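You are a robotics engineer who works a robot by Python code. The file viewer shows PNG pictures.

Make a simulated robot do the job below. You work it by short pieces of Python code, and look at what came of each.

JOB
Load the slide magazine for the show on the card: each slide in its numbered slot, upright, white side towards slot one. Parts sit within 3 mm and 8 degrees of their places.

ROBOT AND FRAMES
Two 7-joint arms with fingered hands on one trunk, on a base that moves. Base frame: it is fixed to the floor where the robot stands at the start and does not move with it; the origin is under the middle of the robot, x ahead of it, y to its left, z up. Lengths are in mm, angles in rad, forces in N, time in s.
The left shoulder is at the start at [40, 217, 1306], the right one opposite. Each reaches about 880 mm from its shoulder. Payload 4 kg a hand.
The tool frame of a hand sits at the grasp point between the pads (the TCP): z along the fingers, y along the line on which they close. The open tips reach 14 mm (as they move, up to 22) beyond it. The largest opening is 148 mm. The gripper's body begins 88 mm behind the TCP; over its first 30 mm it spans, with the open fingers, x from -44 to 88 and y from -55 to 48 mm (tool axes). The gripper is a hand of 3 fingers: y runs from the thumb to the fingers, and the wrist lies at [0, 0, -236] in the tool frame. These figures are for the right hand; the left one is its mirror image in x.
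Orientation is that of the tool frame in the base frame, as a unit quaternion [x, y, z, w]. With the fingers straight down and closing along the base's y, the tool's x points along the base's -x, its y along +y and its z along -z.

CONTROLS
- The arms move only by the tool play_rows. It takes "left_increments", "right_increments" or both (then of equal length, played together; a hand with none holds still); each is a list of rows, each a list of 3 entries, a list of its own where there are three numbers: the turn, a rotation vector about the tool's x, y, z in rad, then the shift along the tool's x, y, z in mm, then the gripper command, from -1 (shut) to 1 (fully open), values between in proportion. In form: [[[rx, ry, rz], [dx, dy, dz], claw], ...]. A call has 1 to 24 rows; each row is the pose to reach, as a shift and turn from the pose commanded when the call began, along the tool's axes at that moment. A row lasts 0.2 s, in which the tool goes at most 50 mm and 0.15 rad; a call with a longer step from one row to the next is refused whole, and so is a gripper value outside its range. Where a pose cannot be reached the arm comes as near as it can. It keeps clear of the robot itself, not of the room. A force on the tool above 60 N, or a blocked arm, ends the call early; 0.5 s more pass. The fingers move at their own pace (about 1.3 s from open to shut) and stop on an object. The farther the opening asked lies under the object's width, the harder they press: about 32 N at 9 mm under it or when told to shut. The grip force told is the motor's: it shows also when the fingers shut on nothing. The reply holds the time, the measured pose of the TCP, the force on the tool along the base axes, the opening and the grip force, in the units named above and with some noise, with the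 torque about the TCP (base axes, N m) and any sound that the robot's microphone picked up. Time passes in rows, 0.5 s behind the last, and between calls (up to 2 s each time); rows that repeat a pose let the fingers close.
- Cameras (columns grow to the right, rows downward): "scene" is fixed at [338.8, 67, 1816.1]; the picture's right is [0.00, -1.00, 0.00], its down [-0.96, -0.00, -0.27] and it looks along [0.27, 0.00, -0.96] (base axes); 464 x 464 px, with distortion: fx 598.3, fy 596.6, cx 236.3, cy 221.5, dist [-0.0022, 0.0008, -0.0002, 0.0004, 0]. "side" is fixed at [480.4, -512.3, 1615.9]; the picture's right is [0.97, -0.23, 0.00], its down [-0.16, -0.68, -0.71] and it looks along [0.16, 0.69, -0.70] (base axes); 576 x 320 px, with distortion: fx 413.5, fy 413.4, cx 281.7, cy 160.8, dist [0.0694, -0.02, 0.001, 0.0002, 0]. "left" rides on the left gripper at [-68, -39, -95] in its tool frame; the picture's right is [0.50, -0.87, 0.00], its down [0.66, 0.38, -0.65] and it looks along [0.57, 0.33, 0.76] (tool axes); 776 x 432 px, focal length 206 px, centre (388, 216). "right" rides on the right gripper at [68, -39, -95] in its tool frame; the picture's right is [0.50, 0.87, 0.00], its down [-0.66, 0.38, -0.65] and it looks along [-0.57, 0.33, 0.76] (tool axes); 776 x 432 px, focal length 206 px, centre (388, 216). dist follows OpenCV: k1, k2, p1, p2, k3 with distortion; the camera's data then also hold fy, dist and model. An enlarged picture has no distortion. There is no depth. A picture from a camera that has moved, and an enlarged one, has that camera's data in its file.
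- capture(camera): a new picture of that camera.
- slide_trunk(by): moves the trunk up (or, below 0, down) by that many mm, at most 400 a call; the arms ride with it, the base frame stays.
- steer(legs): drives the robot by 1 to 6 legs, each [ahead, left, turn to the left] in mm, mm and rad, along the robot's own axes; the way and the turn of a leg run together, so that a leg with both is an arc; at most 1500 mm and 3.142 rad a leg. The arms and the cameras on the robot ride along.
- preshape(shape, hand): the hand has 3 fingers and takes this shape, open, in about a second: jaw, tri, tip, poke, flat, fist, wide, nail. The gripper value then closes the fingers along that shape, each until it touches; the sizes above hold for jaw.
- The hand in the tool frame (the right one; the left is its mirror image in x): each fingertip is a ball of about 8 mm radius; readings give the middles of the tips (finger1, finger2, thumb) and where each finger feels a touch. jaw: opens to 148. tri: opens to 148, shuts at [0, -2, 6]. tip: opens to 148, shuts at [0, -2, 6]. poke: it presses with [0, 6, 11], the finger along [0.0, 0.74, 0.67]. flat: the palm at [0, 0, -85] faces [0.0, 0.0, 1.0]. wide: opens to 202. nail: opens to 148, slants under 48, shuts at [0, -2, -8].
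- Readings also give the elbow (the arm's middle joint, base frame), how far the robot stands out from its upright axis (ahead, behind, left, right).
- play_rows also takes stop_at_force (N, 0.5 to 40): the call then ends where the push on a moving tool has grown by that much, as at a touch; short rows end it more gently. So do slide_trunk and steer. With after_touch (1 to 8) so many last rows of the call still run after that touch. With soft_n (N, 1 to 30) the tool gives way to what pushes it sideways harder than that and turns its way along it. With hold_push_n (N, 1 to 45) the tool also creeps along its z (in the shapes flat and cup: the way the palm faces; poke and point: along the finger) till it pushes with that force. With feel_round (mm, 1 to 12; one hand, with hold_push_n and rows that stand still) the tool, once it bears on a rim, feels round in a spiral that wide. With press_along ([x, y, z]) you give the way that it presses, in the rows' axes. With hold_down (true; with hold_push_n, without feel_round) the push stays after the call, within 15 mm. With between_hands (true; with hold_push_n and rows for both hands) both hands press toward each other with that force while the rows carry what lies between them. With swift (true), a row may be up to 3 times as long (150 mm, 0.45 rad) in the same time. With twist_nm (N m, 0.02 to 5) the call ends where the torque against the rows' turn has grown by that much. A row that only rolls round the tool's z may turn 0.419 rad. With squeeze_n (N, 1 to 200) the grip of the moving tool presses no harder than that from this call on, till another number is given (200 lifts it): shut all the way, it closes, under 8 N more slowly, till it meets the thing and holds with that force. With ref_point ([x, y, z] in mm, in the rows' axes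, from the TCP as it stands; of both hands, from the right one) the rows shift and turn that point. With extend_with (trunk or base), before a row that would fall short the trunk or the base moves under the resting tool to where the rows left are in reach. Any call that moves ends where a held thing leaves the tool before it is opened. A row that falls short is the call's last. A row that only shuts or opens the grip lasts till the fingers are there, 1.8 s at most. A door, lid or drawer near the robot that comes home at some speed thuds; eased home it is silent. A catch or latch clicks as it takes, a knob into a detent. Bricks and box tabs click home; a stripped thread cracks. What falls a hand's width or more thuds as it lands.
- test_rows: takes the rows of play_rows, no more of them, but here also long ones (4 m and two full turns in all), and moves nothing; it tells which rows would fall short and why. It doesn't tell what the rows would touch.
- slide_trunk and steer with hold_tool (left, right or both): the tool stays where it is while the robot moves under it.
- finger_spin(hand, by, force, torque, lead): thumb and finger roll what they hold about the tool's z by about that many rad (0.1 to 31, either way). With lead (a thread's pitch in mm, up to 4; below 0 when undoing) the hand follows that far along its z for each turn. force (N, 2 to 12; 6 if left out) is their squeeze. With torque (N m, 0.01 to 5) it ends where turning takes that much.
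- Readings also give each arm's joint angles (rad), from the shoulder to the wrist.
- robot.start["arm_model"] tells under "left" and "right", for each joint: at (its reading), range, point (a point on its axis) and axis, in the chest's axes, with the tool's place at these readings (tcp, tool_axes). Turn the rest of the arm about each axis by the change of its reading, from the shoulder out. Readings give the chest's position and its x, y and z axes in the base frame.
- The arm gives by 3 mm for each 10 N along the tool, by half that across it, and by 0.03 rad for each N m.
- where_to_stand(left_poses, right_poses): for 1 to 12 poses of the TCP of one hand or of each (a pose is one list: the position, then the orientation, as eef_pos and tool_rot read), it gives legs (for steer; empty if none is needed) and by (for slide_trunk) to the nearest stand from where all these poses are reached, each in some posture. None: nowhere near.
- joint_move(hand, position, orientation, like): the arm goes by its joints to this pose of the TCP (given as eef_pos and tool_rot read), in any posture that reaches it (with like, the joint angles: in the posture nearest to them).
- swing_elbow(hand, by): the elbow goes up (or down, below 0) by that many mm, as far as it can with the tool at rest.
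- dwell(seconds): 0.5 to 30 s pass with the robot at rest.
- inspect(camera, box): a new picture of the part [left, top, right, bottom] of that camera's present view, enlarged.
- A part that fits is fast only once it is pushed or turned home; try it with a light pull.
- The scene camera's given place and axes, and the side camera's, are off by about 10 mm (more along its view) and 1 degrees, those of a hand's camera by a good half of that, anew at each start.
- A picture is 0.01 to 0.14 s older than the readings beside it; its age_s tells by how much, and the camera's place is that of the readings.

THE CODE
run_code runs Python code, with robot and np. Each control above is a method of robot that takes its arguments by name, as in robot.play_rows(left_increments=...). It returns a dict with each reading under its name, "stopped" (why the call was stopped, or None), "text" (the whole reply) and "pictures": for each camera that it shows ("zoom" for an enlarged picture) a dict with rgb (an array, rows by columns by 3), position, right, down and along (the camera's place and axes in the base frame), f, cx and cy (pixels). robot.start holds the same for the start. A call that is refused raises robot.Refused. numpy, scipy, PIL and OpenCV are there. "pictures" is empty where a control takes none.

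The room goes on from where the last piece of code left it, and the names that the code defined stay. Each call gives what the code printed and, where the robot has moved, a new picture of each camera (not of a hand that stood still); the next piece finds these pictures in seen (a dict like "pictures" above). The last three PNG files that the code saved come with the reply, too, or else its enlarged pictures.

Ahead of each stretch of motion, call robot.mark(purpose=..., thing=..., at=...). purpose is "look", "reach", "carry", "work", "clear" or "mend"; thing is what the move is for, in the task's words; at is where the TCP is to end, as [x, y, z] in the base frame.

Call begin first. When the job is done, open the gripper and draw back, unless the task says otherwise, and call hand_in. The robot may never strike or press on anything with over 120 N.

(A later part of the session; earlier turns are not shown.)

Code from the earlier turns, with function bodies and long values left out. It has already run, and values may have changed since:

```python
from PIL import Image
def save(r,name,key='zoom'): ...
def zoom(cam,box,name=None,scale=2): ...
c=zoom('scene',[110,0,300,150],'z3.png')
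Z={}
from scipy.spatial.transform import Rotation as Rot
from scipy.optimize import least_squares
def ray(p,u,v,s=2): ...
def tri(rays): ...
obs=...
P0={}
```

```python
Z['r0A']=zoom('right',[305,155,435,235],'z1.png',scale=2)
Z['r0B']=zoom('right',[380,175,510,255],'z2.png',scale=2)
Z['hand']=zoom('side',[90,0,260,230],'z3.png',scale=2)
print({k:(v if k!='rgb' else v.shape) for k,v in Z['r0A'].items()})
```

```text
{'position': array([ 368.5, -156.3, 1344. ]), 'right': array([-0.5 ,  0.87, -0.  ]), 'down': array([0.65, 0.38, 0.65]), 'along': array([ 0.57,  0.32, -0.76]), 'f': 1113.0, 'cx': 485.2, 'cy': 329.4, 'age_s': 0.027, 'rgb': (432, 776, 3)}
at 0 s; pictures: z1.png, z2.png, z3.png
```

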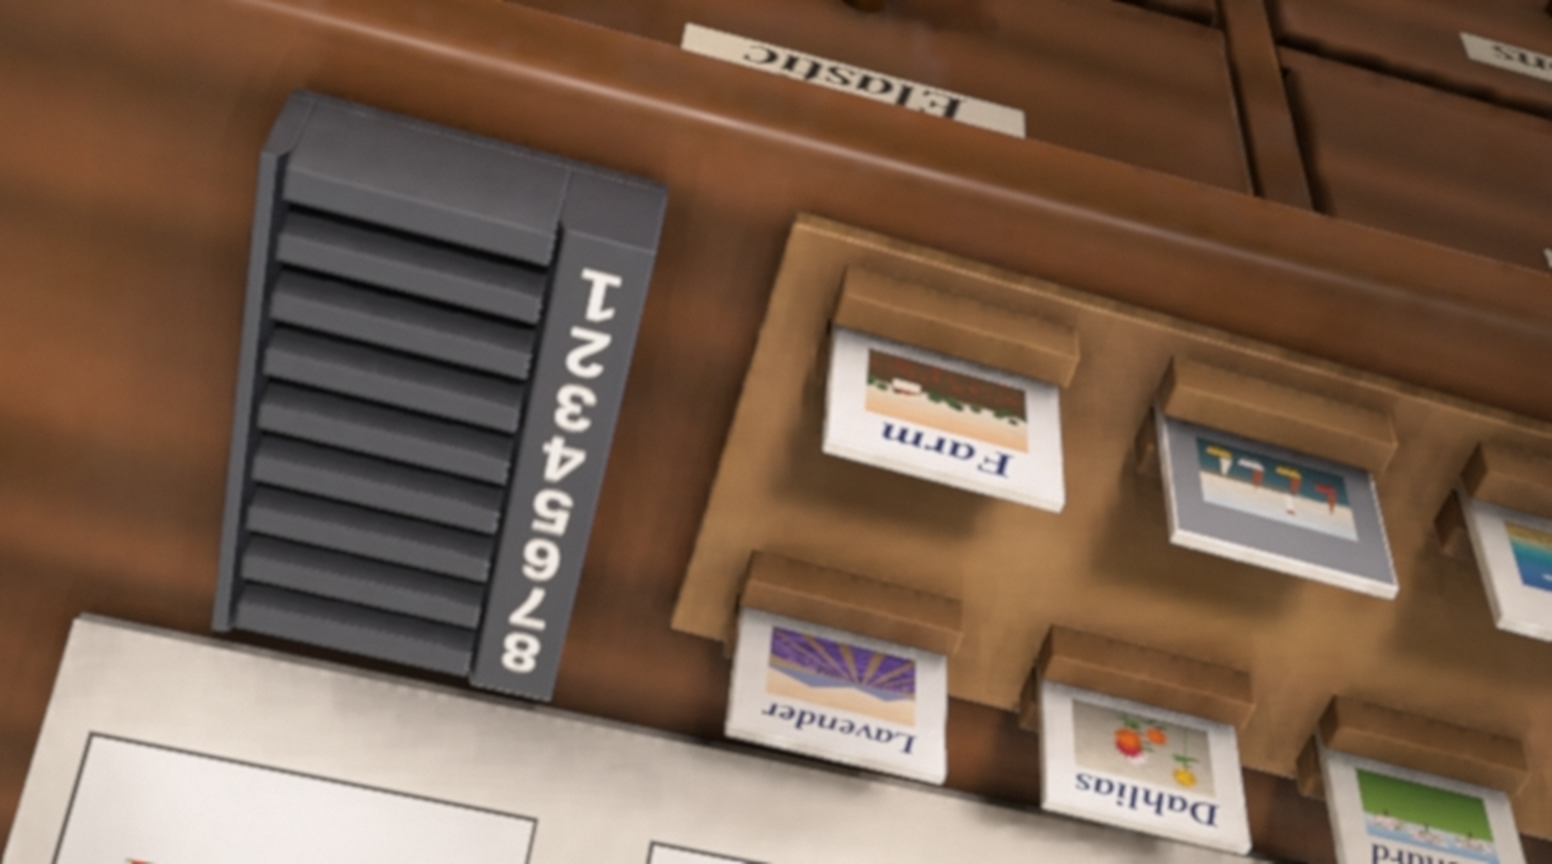

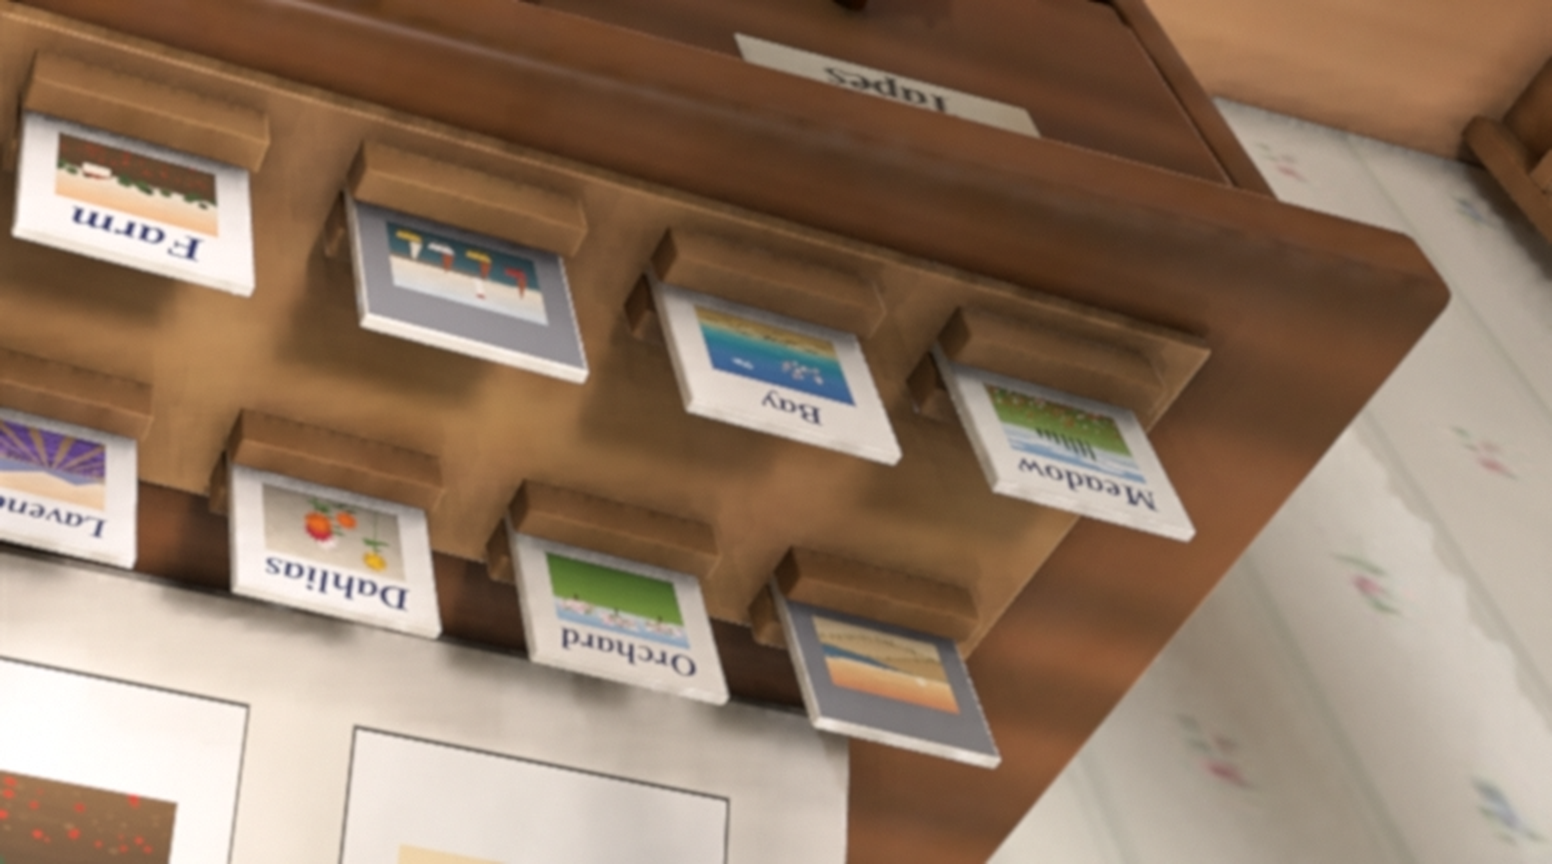

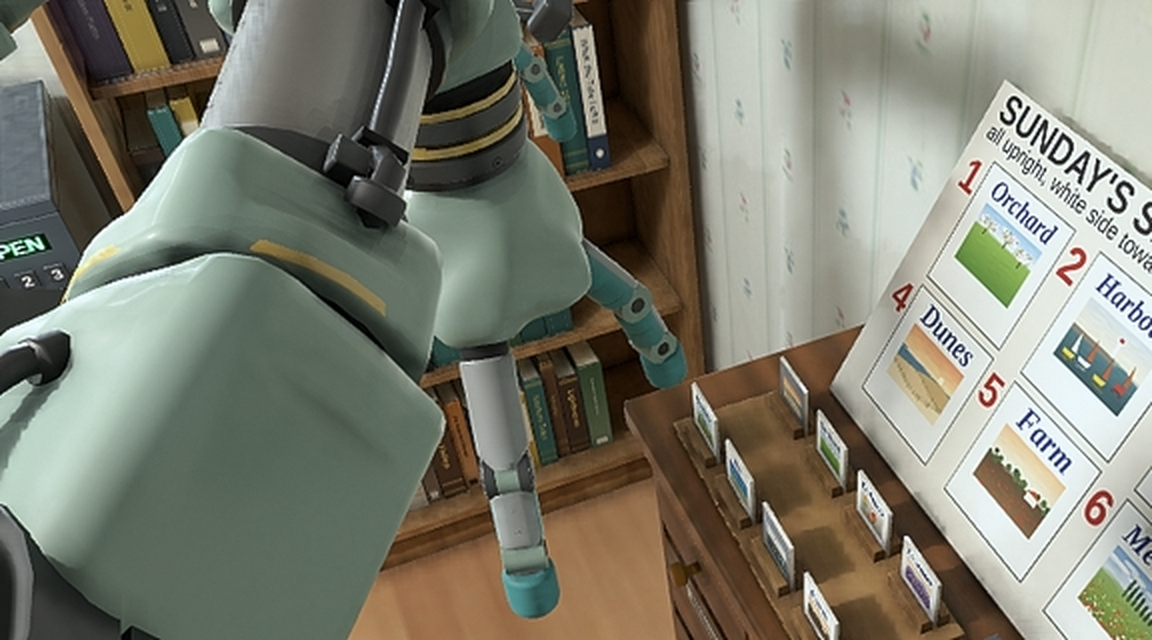

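```python
Z['card']=c
add={'farm_BR':[('r0A',824,452)],'farm_BL':[('r0A',1061,513)],'harbour_BR':[('r0A',1172,542)],'harbour_BL':[('harbour',144,437),('r0A',1394,599)],
'lav_BR':[('r0A',725,737)],'lav_BL':[('r0A',943,784)],'strip_BL':[('r0A',550,700)],'strip_BR':[('r0A',471,685)],'strip_FL':[('r0A',656,250)],'strip_FR':[('r0A',563,229)],
'mag_botFL':[('r0A',668,187)],'wall_BO':[('r0A',212,628)],'wall_BI':[('r0A',228,630)],'board_FR':[('r0A',797,222)],'board_BR':[('r0A',671,629)],
'meadow_BR':[('r0B',995,491)],'meadow_BL':[('r0B',1189,541)],'dunes_BR':[('r0B',815,728)],'dunes_BL':[('r0B',996,768)],'orchard_BR':[('r0B',532,662)],'orchard_BL':[('r0B',725,705)],'board_FL':[('r0B',1207,352)],
'card_BR':[('r0A',77,617),('sC',1130,455)],
'cD_TL':[('card',78,498),('hand',918,283)],'cD_TR':[('card',437,430),('hand',995,351)],'cD_BR':[('card',484,722),('hand',928,463),('r0B',356,727)],'cD_BL':[('card',154,789),('hand',863,386),('r0B',728,800)],
'cO_TR':[('card',375,48),('hand',1075,233)],'cF_BL':[('card',572,705),('r0B',248,705)],
'wall_FO':[('sC',356,549),('r0A',262,152)],
}
for k,v in add.items(): obs.setdefault(k,[]).extend(v)
camof={}
def cam_of(n):
    p=Z[n]
    if 'cam' in p: return p['cam']
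    if np.allclose(p['position'],[338.8,67,1816.1],atol=.2): return 'scene'
    if np.allclose(p['position'],[480.4,-512.3,1615.9],atol=.2): return 'side'
    return 'right'
def camRt(p,c6):
    R=np.array([p['right'],p['down'],p['along']],float).T
    U,_,Vt=np.linalg.svd(R);R=U@Vt
    o=np.array(p['position'],float)+R@c6[:3]
    return R@Rot.from_rotvec(c6[3:]).as_matrix(),o
def proj(p,c6,P,s=2):
    R,o=camRt(p,c6)
    q=(np.atleast_2d(P)-o)@R
    return np.stack([(q[:,0]/q[:,2]*p['f']+p['cx'])*s,(q[:,1]/q[:,2]*p['f']+p['cy'])*s],1),q[:,2]
names=list(obs)
cams=['scene','side','right']
Pi={k:tri([ray(Z[n],u,v) for n,u,v in obs[k]])[0] for k in names}
sl=['dunes','orchard','meadow','farm','lav','harbour']
def resid(x):
    C={c:x[6*i:6*i+6]*np.array([1,1,1,.001,.001,.001]) for i,c in enumerate(cams)}
    P={k:x[18+3*i:21+3*i] for i,k in enumerate(names)}
    r=[]
    for c in cams:
        sg=np.array([6,6,10,.01,.01,.01])*(0.55 if c=='right' else 1)
        r+=list(C[c]/sg)
    for k in names:
        for n,u,v in obs[k]:
            uv,d=proj(Z[n],C[cam_of(n)],P[k]); r+=list((uv[0]-[u,v])/2.0)
    tops=[P[k][2] for k in names if k.split('_')[0] in sl]
    r+=list((np.array(tops)-np.mean(tops))/0.2)
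    st=[P[k][2] for k in names if k.startswith('strip') or k.startswith('wall')]
    r+=list((np.array(st)-np.mean(st))/0.2)
    return np.array(r)
x0=np.concatenate([np.zeros(18)]+[Pi[k] for k in names])
sol=least_squares(resid,x0,loss='soft_l1')
x=sol.x
C={c:x[6*i:6*i+6]*np.array([1,1,1,.001,.001,.001]) for i,c in enumerate(cams)}
P={k:x[18+3*i:21+3*i] for i,k in enumerate(names)}
print(x[:18].reshape(3,6), np.sqrt(np.mean(sol.fun**2)))
for k in names:
    print(k,P[k],[ (n,np.round(proj(Z[n],C[cam_of(n)],P[k])[0][0]-[u,v],1).tolist()) for n,u,v in obs[k]])
for s in sl: 
    d=P[s+'_BL']-P[s+'_BR'];print(s,np.linalg.norm(d),np.degrees(np.arctan2(-d[0],d[1])))
d=P['strip_BL']-P['strip_FL'];print(np.linalg.norm(d),np.degrees(np.arctan2(d[1],d[0])))
```

```text
[[  2.24   2.07  -0.8   -8.26   1.87 -17.67]
 [ -2.16  -2.47  -7.64  -1.24   2.31  -2.5 ]
 [ -0.17   0.39   6.32   1.32   2.42  11.  ]] 0.468855647946154
dunes_BL [636.85 238.65 971.92] [('dunes', [0.1, 0.3]), ('sA', [0.2, -0.4]), ('r0B', [-0.2, 0.4])]
dunes_BR [647.1  188.86 971.95] [('dunes', [-0.2, -0.5]), ('sA', [-0.7, 0.0]), ('r0B', [-0.4, -1.2])]
dunes_FR [643.97 188.19 971.93] [('dunes', [-0.0, -0.9]), ('sA', [-2.5, 0.7])]
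dunes_FL [633.96 237.78 971.93] [('dunes', [-0.0, -0.4]), ('sA', [-0.9, 0.3])]
orchard_BL [651.99 164.65 971.91] [('orchard', [0.1, 0.4]), ('sA', [-0.0, -0.8]), ('r0B', [-0.8, 0.6])]
orchard_BR [662.2  114.88 971.96] [('orchard', [-0.2, -0.2]), ('sA', [0.1, 0.7]), ('r0B', [0.4, -0.4])]
orchard_FR [659.46 114.3  971.95] [('orchard', [-0.2, 0.3]), ('sA', [0.6, 0.2])]
orchard_FL [649.29 164.03 971.93] [('orchard', [0.1, 0.6]), ('sA', [1.1, -0.6])]
meadow_BL [556.91 221.96 971.92] [('meadow', [0.3, 0.4]), ('sA', [1.2, -0.6]), ('r0B', [0.5, -0.0])]
meadow_BR [567.16 172.2  971.95] [('meadow', [-0.2, 0.1]), ('sA', [-0.0, -0.4]), ('r0B', [-0.9, -0.6])]
meadow_FR [564.25 171.48 971.94] [('meadow', [-0.1, -0.2]), ('sA', [-0.4, 0.5])]
meadow_FL [554.1  221.31 971.93] [('meadow', [0.1, 0.3]), ('sA', [0.6, -0.4])]
farm_BL [602.36   0.38 971.95] [('farm', [-0.2, 0.6]), ('sB', [1.3, 0.0]), ('r0A', [-0.1, 0.1])]
farm_BR [612.51 -49.31 971.92] [('farm', [0.1, 0.0]), ('sB', [0.3, -1.1]), ('r0A', [-0.3, -0.9])]
farm_FR [609.72 -49.85 971.92] [('farm', [0.1, -0.2]), ('sB', [-0.4, -0.1])]
farm_FL [599.58  -0.17 971.97] [('farm', [-0.4, 0.4]), ('sB', [1.1, 0.7])]
lav_BL [682.23  16.9  971.91] [('lav', [-0.1, 0.2]), ('sB', [-0.6, -0.1]), ('r0A', [-0.9, 0.9])]
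lav_BR [692.49 -32.86 971.95] [('lav', [0.2, -0.4]), ('sB', [0.3, -0.3]), ('r0A', [0.9, -1.7])]
lav_FR [689.62 -33.42 971.92] [('lav', [0.1, 0.0]), ('sB', [-0.0, -0.4])]
lav_FL [679.5   16.31 971.95] [('lav', [-0.1, 0.1]), ('sB', [0.3, 0.3])]
harbour_BR [597.39  24.42 971.92] [('harbour', [0.1, -0.5]), ('sB', [-1.0, -0.3]), ('r0A', [-0.1, -0.3])]
harbour_FR [594.51  23.93 971.92] [('harbour', [0.1, -0.7]), ('sB', [-1.6, 0.1])]
strip_BL [726.14 -65.29 944.99] [('magA', [-0.1, -0.0]), ('sC', [-0.2, -0.0]), ('r0A', [-0.4, 0.0])]
strip_BR [730.26 -83.31 945.02] [('magA', [-0.1, -0.3]), ('sC', [0.3, 0.2]), ('r0A', [0.6, -1.5])]
strip_FL [603.07 -93.56 944.97] [('magB', [0.0, 0.1]), ('sC', [-1.0, 0.7]), ('r0A', [-0.3, 1.9])]
strip_FR [ 607.09 -111.45  944.97] [('magB', [0.9, -1.6]), ('sC', [-1.7, 0.2]), ('r0A', [2.6, -0.3])]
mag_botFL [602.75 -93.51 919.95] [('magB', [0.1, -0.2]), ('sC', [-1.4, 2.6]), ('r0A', [0.7, 2.8])]
wall_BO [ 743.53 -141.49  944.99] [('magA', [0.1, -0.2]), ('sC', [-0.2, 0.4]), ('r0A', [0.4, 0.1])]
wall_BI [ 742.88 -138.61  944.98] [('magA', [-0.6, 0.7]), ('sC', [0.2, -0.1]), ('r0A', [-2.5, 0.9])]
board_FR [596.74 -66.67 919.69] [('farm', [-0.2, 1.9]), ('sB', [2.4, -0.8]), ('r0A', [-1.1, 0.7])]
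board_BR [711.41 -43.12 920.75] [('lav', [0.0, 0.1]), ('sB', [0.6, -0.9]), ('r0A', [-0.2, -0.9])]
board_FL [535.46 232.31 919.89] [('meadow', [0.3, -0.2]), ('sA', [1.1, 0.4]), ('r0B', [3.8, -0.3])]
card_BL [681.37 245.73 919.08] [('dunes', [-0.0, -0.3]), ('sA', [-0.5, 0.3])]
farmblk_topFR [599.7  -52.88 932.25] [('farm', [0.1, 1.1]), ('sB', [3.0, -0.9])]
farmblk_botFR [599.46 -53.21 921.57] [('farm', [-0.1, -0.7]), ('sB', [-1.4, 0.6])]
harbour_BL [587.22  74.21 971.92] [('harbour', [0.1, 0.2]), ('r0A', [0.1, 0.6])]
card_BR [ 783.09 -170.67  916.39] [('r0A', [-0.1, -0.6]), ('sC', [0.2, -0.4])]
cD_TL [ 752.38  225.38 1041.68] [('card', [0.0, 0.7]), ('hand', [2.7, -1.1])]
cD_TR [ 774.77  120.63 1046.35] [('card', [-0.0, -0.9]), ('hand', [-5.7, 1.5])]
cD_BR [727.75 109.49 943.84] [('card', [-0.8, 0.3]), ('hand', [-2.5, 2.3]), ('r0B', [-0.8, 0.7])]
cD_BL [702.74 214.42 943.53] [('card', [0.3, -0.7]), ('hand', [-0.6, 1.3]), ('r0B', [0.5, -0.1])]
cO_TR [ 836.23  134.56 1138.19] [('card', [-0.0, 0.5]), ('hand', [1.4, -0.9])]
cF_BL [734.93  80.91 942.84] [('card', [0.1, -0.1]), ('r0B', [0.1, -0.0])]
wall_FO [ 620.4  -169.55  945.  ] [('sC', [0.3, 0.0]), ('r0A', [0.3, -0.3])]
dunes 50.83197166117712 11.641419060976999
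orchard 50.80260954086573 11.600640681107693
meadow 50.797360952358915 11.632509990695295
farm 50.720892151866984 11.536809764670172
lav 50.81155586268824 11.649300440710265
harbour 50.8117745051029 11.54015752983347
126.2812131363383 12.9395809594485
at 0 s; pictures: none, as the robot has not moved
```

```python
AM=robot.start['arm_model']
def fk(hand,q,chest_p=None,chest_A=None,full=False):
    m=AM[hand]
    if chest_p is None: chest_p=np.array(robot.start['chest position']);chest_A=np.array(robot.start['chest axes'])
    R=np.eye(3);t=np.zeros(3);pts=[]
    for i in range(7):
        a=np.array(m['axis'][i]);a=a/np.linalg.norm(a);p=np.array(m['point'][i])
        pts.append(R@p+t)
        Ri=Rot.from_rotvec(a*(q[i]-m['at'][i])).as_matrix()
        t=t+R@(p-Ri@p);R=R@Ri
    tcp=R@np.array(m['tcp'])+t; T=R@np.array(m['tool_axes']).T
    Cm=np.array(chest_A).T
    out=(Cm@tcp+chest_p,Cm@T)
    if full: return out+([Cm@p+chest_p for p in pts],)
    return out
print(fk('right',robot.start['right_joint angles'],full=True))
def Rtool(yaw_y):  # tool z down, tool y heading yaw_y (deg)
    a=np.radians(yaw_y);y=np.array([np.cos(a),np.sin(a),0]);z=np.array([0,0,-1.]);return np.array([np.cross(y,z),y,z]).T
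def rows_to(p0,R0,wps,claw):
    return [[Rot.from_matrix(R0.T@R).as_rotvec().tolist(),(R0.T@(np.array(p)-p0)).tolist(),claw] for p,R in wps]
p0=np.array(robot.start['right_eef_pos']);R0=Rot.from_quat(robot.start['right_tool_rot']).as_matrix()
ctr={s:(P[s+'_BL']+P[s+'_BR'])/2 for s in sl}
ctr['slot1']=np.array([626,-135,972.]);ctr['slot6']=np.array([695,-120,972.])
for s,cc in ctr.items():
    for nm,yaw in (('B',191.6),('A',11.6)):
        mid=(90+yaw)/2
        rows=rows_to(p0,R0,[((p0+cc)/2+[0,0,40],Rtool(mid)),(cc+[0,0,60],Rtool(yaw)),(cc,Rtool(yaw))],0)
        r=robot.test_rows(right_increments=rows)
        print(s,nm,r['text'][:500].replace('\n',' | '))
```

```text
(array([ 420.01, -129.74, 1253.44]), array([[-1.  ,  0.  ,  0.02],
       [ 0.  ,  1.  ,  0.01],
       [-0.02,  0.01, -1.  ]]), [array([  39.18, -146.92, 1306.07]), array([  39.17, -217.02, 1306.03]), array([ 124.78, -276.96, 1338.85]), array([ 338.57, -391.86, 1424.69]), array([ 381.67, -313.56, 1453.12]), array([ 416.34, -131.37, 1489.14]), array([ 417.23, -131.03, 1434.11])])
dunes B right hand would fall short: row 2, 3 (row 2: joint 2 at its end (1 is at the shoulder); short by 117.0 mm and 0.436 rad; no clear posture reaches the last pose from here; it does with the base 141.0 mm ahead and 141.0 to the left; with extend_with the robot looks for a place from which the rows are in reach) | right fingertips at the last pose, as now bent (base frame): [[614.0, 134.0, 964.0], [586.0, 273.0, 964.0], [721.0, 229.0, 965.0]]
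dunes A right hand would fall short: row 2, 3 (row 2: joint 2 at its end (1 is at the shoulder); short by 119.0 mm and 0.367 rad; no clear posture reaches the last pose from here; it does with the base 141.0 mm ahead and 141.0 to the left; with extend_with the robot looks for a place from which the rows are in reach) | right fingertips at the last pose, as now bent (base frame): [[666.0, 290.0, 965.0], [695.0, 151.0, 964.0], [560.0, 196.0, 964.0]]
orchard B right hand would fall short: row 2, 3 (row 2: joint 2 at its end (1 is at the shoulder); short by 82.0 mm and 0.349 rad; no clear posture reaches the last pose from here; it does with the base 141.0 mm ahead and 141.0 to the left; with extend_with the robot looks for a place from which the rows are in reach) | right fingertips at the last pose, as now bent (base frame): [[629.0, 60.0, 964.0], [601.0, 199.0, 964.0], [736.0, 154.0, 964.0]]
orchard A right hand would fall short: row 2, 3 (row 2: joint 2 at its end (1 is at the shoulder); short by 82.0 mm and 0.279 rad; no clear posture reaches the last pose from here; it does with the base 141.0 mm ahead and 141.0 to the left; with extend_with the robot looks for a place from which the rows are in reach) | right fingertips at the last pose, as now bent (base frame): [[681.0, 216.0, 964.0], [710.0, 77.0, 964.0], [575.0, 122.0, 964.0]]
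meadow B right hand would fall short: row 2, 3 (row 2: the arm would meet the other arm; short by 101.0 mm and 0.436 rad; no clear posture reaches the last pose from here; it does with the base 71.0 mm ahead and 71.0 to the left; it does with the tool turned by [0.105, -0.506, 0.0] rad about the base axes; with extend_with the robot looks for a place from which the rows are in reach) | right fingertips at the last pose, as now bent (base frame): [[534.0, 118.0, 964.0], [506.0, 257.0, 964.0], [641.0, 212.0,
meadow A right hand would fall short: row 2, 3 (row 2: the arm would meet the other arm; short by 104.0 mm and 0.349 rad; no clear posture reaches the last pose from here; it does with the base 71.0 mm ahead and 71.0 to the left; it does with the tool turned by [0.436, -0.297, 0.0] rad about the base axes; with extend_with the robot looks for a place from which the rows are in reach) | right fingertips at the last pose, as now bent (base frame): [[586.0, 273.0, 964.0], [615.0, 134.0, 964.0], [480.0, 179.0,
farm B every row is in reach | right fingertips at the last pose, as now bent (base frame): [[580.0, -104.0, 964.0], [551.0, 35.0, 964.0], [686.0, -10.0, 964.0]]
farm A every row is in reach | right fingertips at the last pose, as now bent (base frame): [[632.0, 52.0, 964.0], [660.0, -88.0, 964.0], [525.0, -43.0, 964.0]]
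lav B right hand would fall short: row 2, 3 (row 2: the arm is stretched; short by 42.0 mm and 0.192 rad; no clear posture reaches the last pose from here; it does with the base 100.0 mm ahead and 0.0 to the left; it does with the tool turned by [0.105, -0.506, 0.0] rad about the base axes; with extend_with the robot looks for a place from which the rows are in reach) | right fingertips at the last pose, as now bent (base frame): [[660.0, -88.0, 964.0], [631.0, 52.0, 964.0], [766.0, 7.0, 964.0]]
lav A right hand would fall short: row 2, 3 (row 2: the arm is stretched; short by 40.0 mm and 0.157 rad; no clear posture reaches the last pose from here; it does with the base 100.0 mm ahead and 0.0 to the left; it does with the tool turned by [0.105, -0.506, 0.0] rad about the base axes; with extend_with the robot looks for a place from which the rows are in reach) | right fingertips at the last pose, as now bent (base frame): [[711.0, 68.0, 964.0], [740.0, -71.0, 964.0], [605.0, -26.0, 964.0]]
harbour B every row is in reach | right fingertips at the last pose, as now bent (base frame): [[565.0, -30.0, 964.0], [536.0, 109.0, 964.0], [671.0, 64.0, 964.0]]
harbour A right hand would fall short: row 3 (row 3: joint 5, 7 at its end (1 is at the shoulder); short by 60.0 mm and 0.017 rad; another posture of the arm reaches the last pose; with extend_with the robot looks for a place from which the rows are in reach) | right fingertips at the last pose, as now bent (base frame): [[617.0, 125.0, 964.0], [645.0, -14.0, 964.0], [510.0, 31.0, 964.0]]
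slot1 B every row is in reach | right fingertips at the last pose, as now bent (base frame): [[598.0, -214.0, 964.0], [570.0, -75.0, 964.0], [704.0, -120.0, 964.0]]
slot1 A every row is in reach | right fingertips at the last pose, as now bent (base frame): [[650.0, -59.0, 964.0], [678.0, -198.0, 964.0], [544.0, -153.0, 964.0]]
slot6 B right hand would fall short: row 2, 3 (row 2: the arm is stretched; short by 19.0 mm and 0.087 rad; no clear posture reaches the last pose from here; it does with the base 100.0 mm ahead and 0.0 to the left; it does with the tool turned by [0.105, -0.506, 0.0] rad about the base axes; with extend_with the robot looks for a place from which the rows are in reach) | right fingertips at the last pose, as now bent (base frame): [[667.0, -200.0, 964.0], [639.0, -60.0, 964.0], [773.0, -105.0, 964.0]]
slot6 A right hand would fall short: row 2, 3 (row 2: the arm is stretched; short by 18.0 mm and 0.07 rad; no clear posture reaches the last pose from here; it does with the base 100.0 mm ahead and 0.0 to the left; it does with the tool turned by [0.105, -0.506, 0.0] rad about the base axes; with extend_with the robot looks for a place from which the rows are in reach) | right fingertips at the last pose, as now bent (base frame): [[719.0, -44.0, 964.0], [747.0, -183.0, 964.0], [613.0, -138.0, 964.0]]
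at 0 s; pictures: scene, side
```

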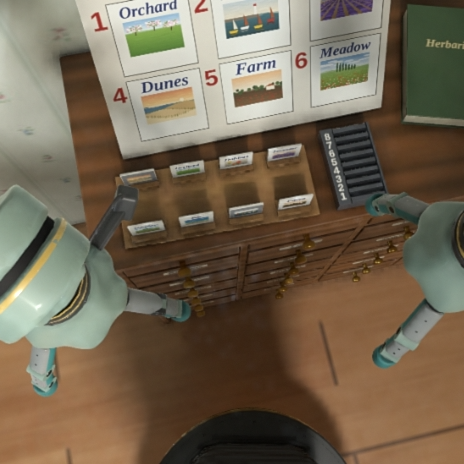

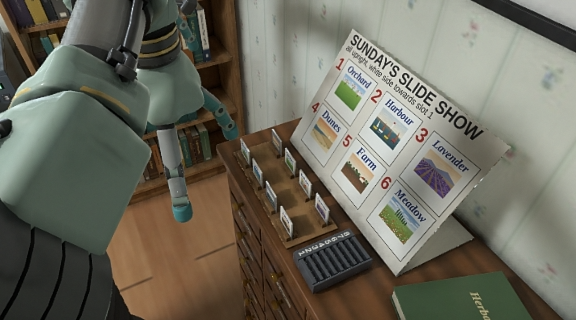

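```python
cp0=np.array(robot.start['chest position']);cA0=np.array(robot.start['chest axes'])
def fk2(hand,q,base=(0,0,0),dz=0):
    p,R,pts=fk(hand,q,full=True)
    T=cA0.T
    B=Rot.from_rotvec([0,0,base[2]]).as_matrix();o=np.array([base[0],base[1],dz])
    return B@T@p+o,B@T@R,[B@T@k+o for k in pts]
for h in('left','right'): print(fk2(h,robot.start[h+'_joint angles'])[:2])
def ik(hand,p,R,q0,base=(0,0,0),dz=0,w=2.0):
    rg=np.array(AM[hand]['range'])
    def f(q):
        pp,RR,_=fk2(hand,q,base,dz)
        return np.concatenate([pp-p,300*Rot.from_matrix(R.T@RR).as_rotvec(),w*(q-q0)])
    s=least_squares(f,np.clip(q0,rg[:,0]+.06,rg[:,1]-.06),bounds=(rg[:,0]+.05,rg[:,1]-.05))
    return s.x,np.linalg.norm(s.fun[:6])
def quat(R): return Rot.from_matrix(R).as_quat().tolist()
for h in('left','right'):
    poses=[list(cc+[0,0,0])+quat(Rtool(191.6)) for cc in ctr.values()]+[list(ctr['dunes'])+quat(Rtool(11.6)),list(ctr['harbour'])+quat(Rtool(11.6)),list(ctr['slot6']+[0,0,80])+quat(Rtool(191.6))]
    r=robot.where_to_stand(**{h+'_poses':poses});print(h,r['text'][:400])
def hit(p,u,v,z,s=1,c6=np.zeros(6)):
    R,o=camRt(p,c6);d=R@np.array([(u/s-p['cx'])/p['f'],(v/s-p['cy'])/p['f'],1]);return o+d*(z-o[2])/d[2]
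SP=robot.start['pictures']
print('cabinet top front edge',hit(SP['scene'],116,266,917,1,C['scene']),hit(SP['scene'],370,214,917,1,C['scene']))
print('cabinet foot',hit(SP['scene'],200,308,0,1,C['scene']),hit(SP['scene'],330,283,0,1,C['scene']),hit(SP['left'],318,68,0))
print('shelf foot',hit(SP['left'],226,106,0),hit(SP['left'],333,190,0),hit(SP['right'],512,188,0))
print('base front',hit(SP['scene'],250,410,100,1,C['scene']),hit(SP['scene'],250,410,250,1,C['scene']))
print('knob',tri([ray(SP['scene'],307,243,1),ray(SP['right'],382,129,1)]))
```

```text
(array([ 407.89,  198.59, 1209.4 ]), array([[-1., -0.,  0.],
       [-0.,  1.,  0.],
       [-0.,  0., -1.]]))
(array([ 436.76, -118.12, 1248.89]), array([[-1.,  0.,  0.],
       [ 0.,  1., -0.],
       [-0., -0., -1.]]))
left legs: [[225.0, -150.0, 0.0]]
by: 0.0
right legs: [[150.0, 150.0, 0.0], [0.0, 0.0, 0.262]]
by: 0.0
cabinet top front edge [508.19 245.54 917.  ] [ 598.56 -145.72  917.  ]
cabinet foot [559.13 166.87   0.  ] [ 643.06 -228.65    0.  ] [555.32 531.04   0.  ]
shelf foot [ 684.75 1109.6     0.  ] [-67.19 952.02   0.  ] [ 648.14 1100.92    0.  ]
base front [271.05  14.87 100.  ] [276.78  19.23 250.  ]
knob (array([596.65, -68.01, 656.07]), [np.float64(24.683167809026514), np.float64(24.683167809026585)])
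at 0 s; pictures: scene, side
```

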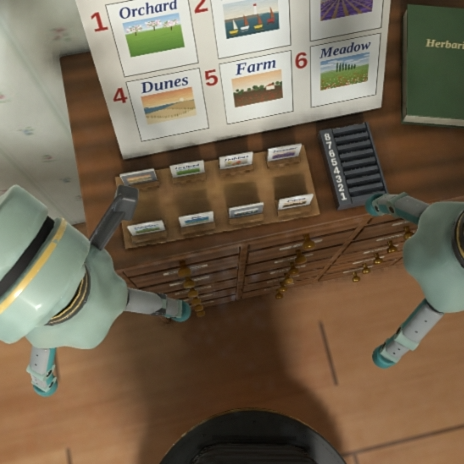

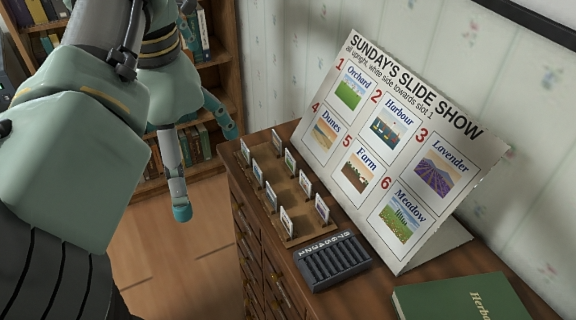

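```python
q0=np.array(robot.start['right_joint angles'])
def path_ik(wps,q,base,dz=0,n=8,show=True):
    out=[]
    for (nm0,p0,y0),(nm,p1,y1) in zip(wps[:-1],wps[1:]):
        emax=0
        for t in np.linspace(0,1,n+1)[1:]:
            q,e=ik('right',p0*(1-t)+p1*t,Rtool(y0*(1-t)+y1*t),q,base,dz,w=1.0);emax=max(emax,e)
        if show: print('  ',nm,y1,q,round(emax,1),fk2('right',q,base,dz)[2][3].round())
    return q
for base in [(150,150,0.262),(150,170,0.2),(130,150,0.35)]:
    print(base)
    p,R,_=fk2('right',q0,base);y0=90+np.degrees(base[2]);print(p)
    B=191.6;A=11.6
    w=[('s',p,y0),('orch',ctr['orchard'],B),('s1',ctr['slot1'],B),('harb',ctr['harbour'],B),('s2',ctr['slot1'],A),('lav',ctr['lav'],B),('dunes',ctr['dunes'],B),('s6',ctr['slot6'],A),('s6',ctr['slot6'],B),('harb',ctr['harbour'],B+180),('dunes',ctr['dunes'],B+180),('meadow',ctr['meadow'],B),('harb',ctr['harbour'],A),('dunes',ctr['dunes'],A)]
    path_ik(w,q0,base)
```

```text
(150, 150, 0.262)
[ 602.45  149.04 1248.89]
   orch 191.6 [ 1.53  0.59 -1.82  1.82 -2.14  1.55  0.85] 0.0 [ 612. -125. 1285.]
   s1 191.6 [ 1.61  1.33 -1.95  2.04 -2.15  1.47  0.37] 0.0 [ 460. -339. 1302.]
   harb 191.6 [ 1.52  0.87 -1.86  2.18 -2.26  1.56  0.95] 0.0 [ 573. -218. 1286.]
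   s2 11.6 [ 0.35  1.09 -0.32  2.04 -2.78  2.29  2.95] 0.0 [ 424. -320. 1151.]
   lav 191.6 [ 1.1   0.93 -1.21  1.84 -2.49  1.96  0.27] 0.0 [ 539. -245. 1207.]
   dunes 191.6 [ 1.18  0.4  -1.31  1.73 -2.65  2.12  0.59] 0.0 [ 600.  -61. 1179.]
   s6 11.6 [ 0.64  0.99 -0.54  1.78 -2.81  2.28  2.86] 0.0 [ 476. -285. 1154.]
   s6 191.6 [ 1.    1.15 -1.12  1.78 -2.39  1.85  0.05] 0.0 [ 488. -307. 1227.]
   harb 371.6 [ 1.39  0.89 -1.68  2.18 -2.34  1.71 -2.28] 0.0 [ 566. -224. 1257.]
   dunes 371.6 [ 1.41  0.42 -1.64  1.73 -2.29  1.74 -2.29] 0.0 [ 618.  -62. 1246.]
   meadow 191.6 [ 1.07  0.42 -1.26  2.04 -2.81  2.32  0.7 ] 0.0 [ 585.  -75. 1147.]
   harb 11.6 [ 0.72  0.8  -0.65  1.97 -2.81  2.5   2.95] 84.5 [ 509. -226. 1122.]
   dunes 11.6 [ 1.13  0.29 -1.04  1.28 -2.81  2.42  2.95] 106.5 [ 596.  -26. 1166.]
(150, 170, 0.2)
[ 601.52  141.01 1248.89]
   orch 191.6 [ 1.53  0.56 -1.83  1.8  -2.13  1.55  0.8 ] 0.0 [ 597. -122. 1285.]
   s1 191.6 [ 1.61  1.27 -1.96  1.98 -2.13  1.46  0.31] 0.0 [ 446. -327. 1303.]
   harb 191.6 [ 1.53  0.84 -1.87  2.15 -2.24  1.55  0.88] 0.0 [ 555. -216. 1287.]
   s2 11.6 [ 0.49  1.09 -0.48  1.98 -2.72  2.21  2.95] 0.0 [ 414. -312. 1163.]
   lav 191.6 [ 1.17  0.9  -1.29  1.8  -2.44  1.91  0.25] 0.0 [ 527. -237. 1216.]
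   dunes 191.6 [ 1.22  0.38 -1.37  1.72 -2.59  2.06  0.59] 0.0 [ 591.  -60. 1189.]
   s6 11.6 [ 0.72  0.96 -0.62  1.72 -2.81  2.27  2.8 ] 0.0 [ 466. -271. 1156.]
   s6 191.6 [ 1.08  1.1  -1.19  1.72 -2.37  1.84 -0.01] 0.0 [ 477. -293. 1228.]
   harb 371.6 [ 1.43  0.86 -1.73  2.15 -2.31  1.66 -2.32] 0.0 [ 550. -221. 1266.]
   dunes 371.6 [ 1.44  0.39 -1.68  1.72 -2.25  1.7  -2.31] 0.0 [ 607.  -59. 1254.]
   meadow 191.6 [ 1.07  0.41 -1.27  2.04 -2.81  2.32  0.65] 0.0 [ 571.  -75. 1147.]
   harb 11.6 [ 0.77  0.78 -0.72  1.96 -2.81  2.48  2.95] 75.2 [ 495. -218. 1126.]
   dunes 11.6 [ 1.13  0.27 -1.05  1.3  -2.81  2.41  2.95] 98.8 [ 584.  -27. 1165.]
(130, 150, 0.35)
[ 580.79  188.81 1248.89]
   orch 191.6 [ 1.53  0.71 -1.82  1.82 -2.13  1.54  0.83] 0.0 [ 605. -123. 1286.]
   s1 191.6 [ 1.59  1.43 -1.93  2.01 -2.15  1.48  0.33] 0.0 [ 451. -332. 1301.]
   harb 191.6 [ 1.52  0.98 -1.86  2.17 -2.25  1.55  0.92] 0.0 [ 564. -217. 1287.]
   s2 11.6 [ 0.17  1.13 -0.13  2.01 -2.74  2.24  2.95] 0.0 [ 418. -315. 1159.]
   lav 191.6 [ 1.    1.02 -1.08  1.83 -2.51  1.98  0.22] 0.0 [ 530. -239. 1203.]
   dunes 191.6 [ 1.13  0.49 -1.22  1.74 -2.7   2.17  0.53] 0.0 [ 592.  -59. 1171.]
   s6 11.6 [ 0.51  1.05 -0.38  1.75 -2.81  2.27  2.82] 0.0 [ 470. -276. 1155.]
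   s6 191.6 [ 0.85  1.23 -0.94  1.75 -2.39  1.85  0.01] 0.0 [ 481. -299. 1226.]
   harb 371.6 [ 1.25  1.   -1.51  2.17 -2.4   1.79 -2.37] 0.0 [ 552. -225. 1240.]
   dunes 371.6 [ 1.33  0.53 -1.51  1.74 -2.38  1.85 -2.37] 0.0 [ 609.  -63. 1227.]
   meadow 191.6 [ 1.04  0.53 -1.2   2.05 -2.81  2.32  0.68] 0.0 [ 579.  -75. 1147.]
   harb 11.6 [ 0.63  0.87 -0.54  1.98 -2.81  2.49  2.95] 79.0 [ 501. -222. 1124.]
   dunes 11.6 [ 1.11  0.4  -0.98  1.31 -2.81  2.42  2.95] 102.8 [ 591.  -28. 1164.]
at 0 s; pictures: none, as the robot has not moved
```

```python
th=0.22
d=Rot.from_rotvec([0,0,-th/2]).apply([150,160,0])
robot.mark(purpose='reach',thing='Orchard slide',at=[598,140,1250])
r=robot.steer(legs=[[float(d[0]),float(d[1]),th]])
print(r['text'])
last=r
```

```text
clock: 2.6
left_eef_pos: [502.9, 442.1, 1208.2]
left_tool_rot: [-0.111, 0.994, 0.0, 0.0]
left_contact_force: [-0.2, 0.2, -0.1]
left_moment: [-0.01, 0.02, 0.0]
left_opening: 147.8
left_finger_force: 0.1
left_shape: jaw
left_fingertips: [[-71.4, 41.8, 6.3], [71.3, 41.9, 5.8], [0.9, -81.6, 6.0]]
left_joint angles: [1.843, 0.787, -1.438, 2.066, -2.018, 2.194, -1.019]
left_elbow: [349.0, 671.2, 1384.2]
right_eef_pos: [599.5, 138.8, 1247.2]
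right_tool_rot: [-0.11, 0.994, -0.001, 0.001]
right_contact_force: [0.0, -0.1, 0.2]
right_moment: [0.03, -0.02, 0.0]
right_opening: 148.1
right_finger_force: 0.0
right_shape: jaw
right_fingertips: [[70.6, 41.5, 5.7], [-70.9, 40.6, 5.4], [0.5, -82.9, 6.3]]
right_joint angles: [1.934, 0.539, -1.471, 1.852, -1.958, 2.183, 2.168]
right_elbow: [567.4, -135.3, 1423.4]
trunk travel left (down, up): [-475.0, 31.0]
robot x, y, heading: [150.2, 160.6, 0.218]
stands out: [518.0, 276.0, 521.0, 442.0]
chest position: [154.9, 161.6, 1304.4]
chest axes: [[0.9758, 0.2186, -0.0037], [-0.2186, 0.9758, 0.0002], [0.0037, 0.0006, 1.0]]
at 3 s; pictures: scene, right, left, side
```

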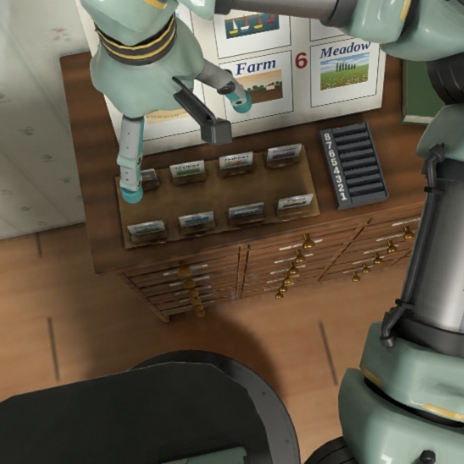

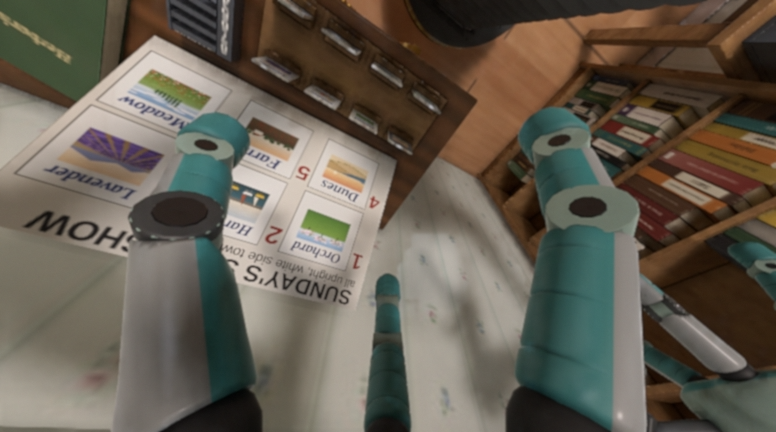

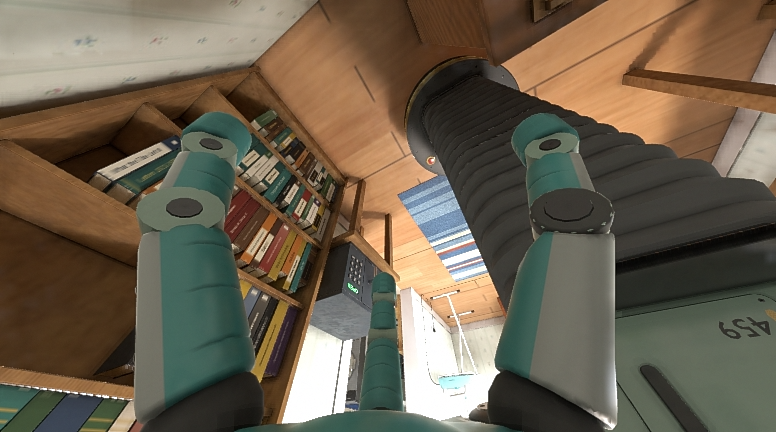

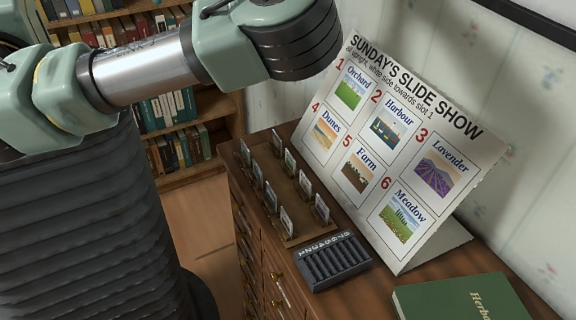

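```python
def overlay(p,c6,pts,name,scale=2,lines=None):
    from PIL import ImageDraw
    im=Image.fromarray(p['rgb']);im=im.resize((int(im.width*scale),int(im.height*scale)),Image.LANCZOS)
    d=ImageDraw.Draw(im)
    for k,X in pts.items():
        uv,dep=proj(p,c6,X,scale)
        if dep[0]>0:
            u,v=uv[0];d.ellipse([u-2,v-2,u+2,v+2],outline=(255,0,0));
            if isinstance(k,str): d.text((u+5,v+3),k,fill=(255,255,0))
    for a_,b_ in (lines or []):
        uv,dep=proj(p,c6,np.array([a_,b_]),scale)
        if (dep>0).all(): d.line([tuple(uv[0]),tuple(uv[1])],fill=(255,0,0))
    im.save(name)
Z['r1A']=zoom('right',[315,60,465,160],'z1.png')
Z['r1B']=zoom('right',[160,0,330,95],'z2.png')
for n in('r1A','r1B'):
    print(n,{k:np.round(proj(Z[n],C['right'],P[k])[0][0]).tolist() for k in P if 0<proj(Z[n],C['right'],P[k])[0][0][0]<1552 and 0<proj(Z[n],C['right'],P[k])[0][0][1]<864})
print({k:(v.tolist() if hasattr(v,'tolist') else v) for k,v in Z['r1A'].items() if k!='rgb'})
```

```text
r1A {'dunes_BL': [980.0, 837.0], 'dunes_BR': [780.0, 721.0], 'dunes_FR': [788.0, 707.0], 'dunes_FL': [987.0, 825.0], 'orchard_BL': [676.0, 659.0], 'orchard_BR': [447.0, 525.0], 'orchard_FR': [452.0, 512.0], 'orchard_FL': [682.0, 647.0], 'meadow_BL': [1224.0, 490.0], 'meadow_BR': [1009.0, 339.0], 'meadow_FR': [1018.0, 323.0], 'meadow_FL': [1234.0, 476.0], 'board_FL': [1286.0, 374.0], 'cD_BR': [269.0, 702.0], 'cF_BL': [139.0, 637.0]}
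r1B {'farm_BL': [1336.0, 195.0], 'farm_FL': [1342.0, 171.0], 'lav_BL': [1195.0, 775.0], 'lav_BR': [866.0, 583.0], 'lav_FR': [869.0, 563.0], 'lav_FL': [1199.0, 758.0], 'harbour_BR': [1502.0, 312.0], 'harbour_FR': [1510.0, 289.0], 'strip_BL': [674.0, 591.0], 'strip_BR': [550.0, 524.0], 'wall_BO': [115.0, 287.0], 'wall_BI': [138.0, 300.0], 'board_BR': [907.0, 605.0], 'card_BR': [2.0, 368.0]}
{'position': [542.3, 85.1, 1342.8], 'right': [-0.6767, 0.7362, -0.0028], 'down': [0.5562, 0.5137, 0.6533], 'along': [0.4825, 0.4405, -0.7571], 'f': 890.4, 'cx': 379.4, 'cy': 673.9, 'age_s': 0.052}
at 3 s; pictures: z1.png, z2.png
```

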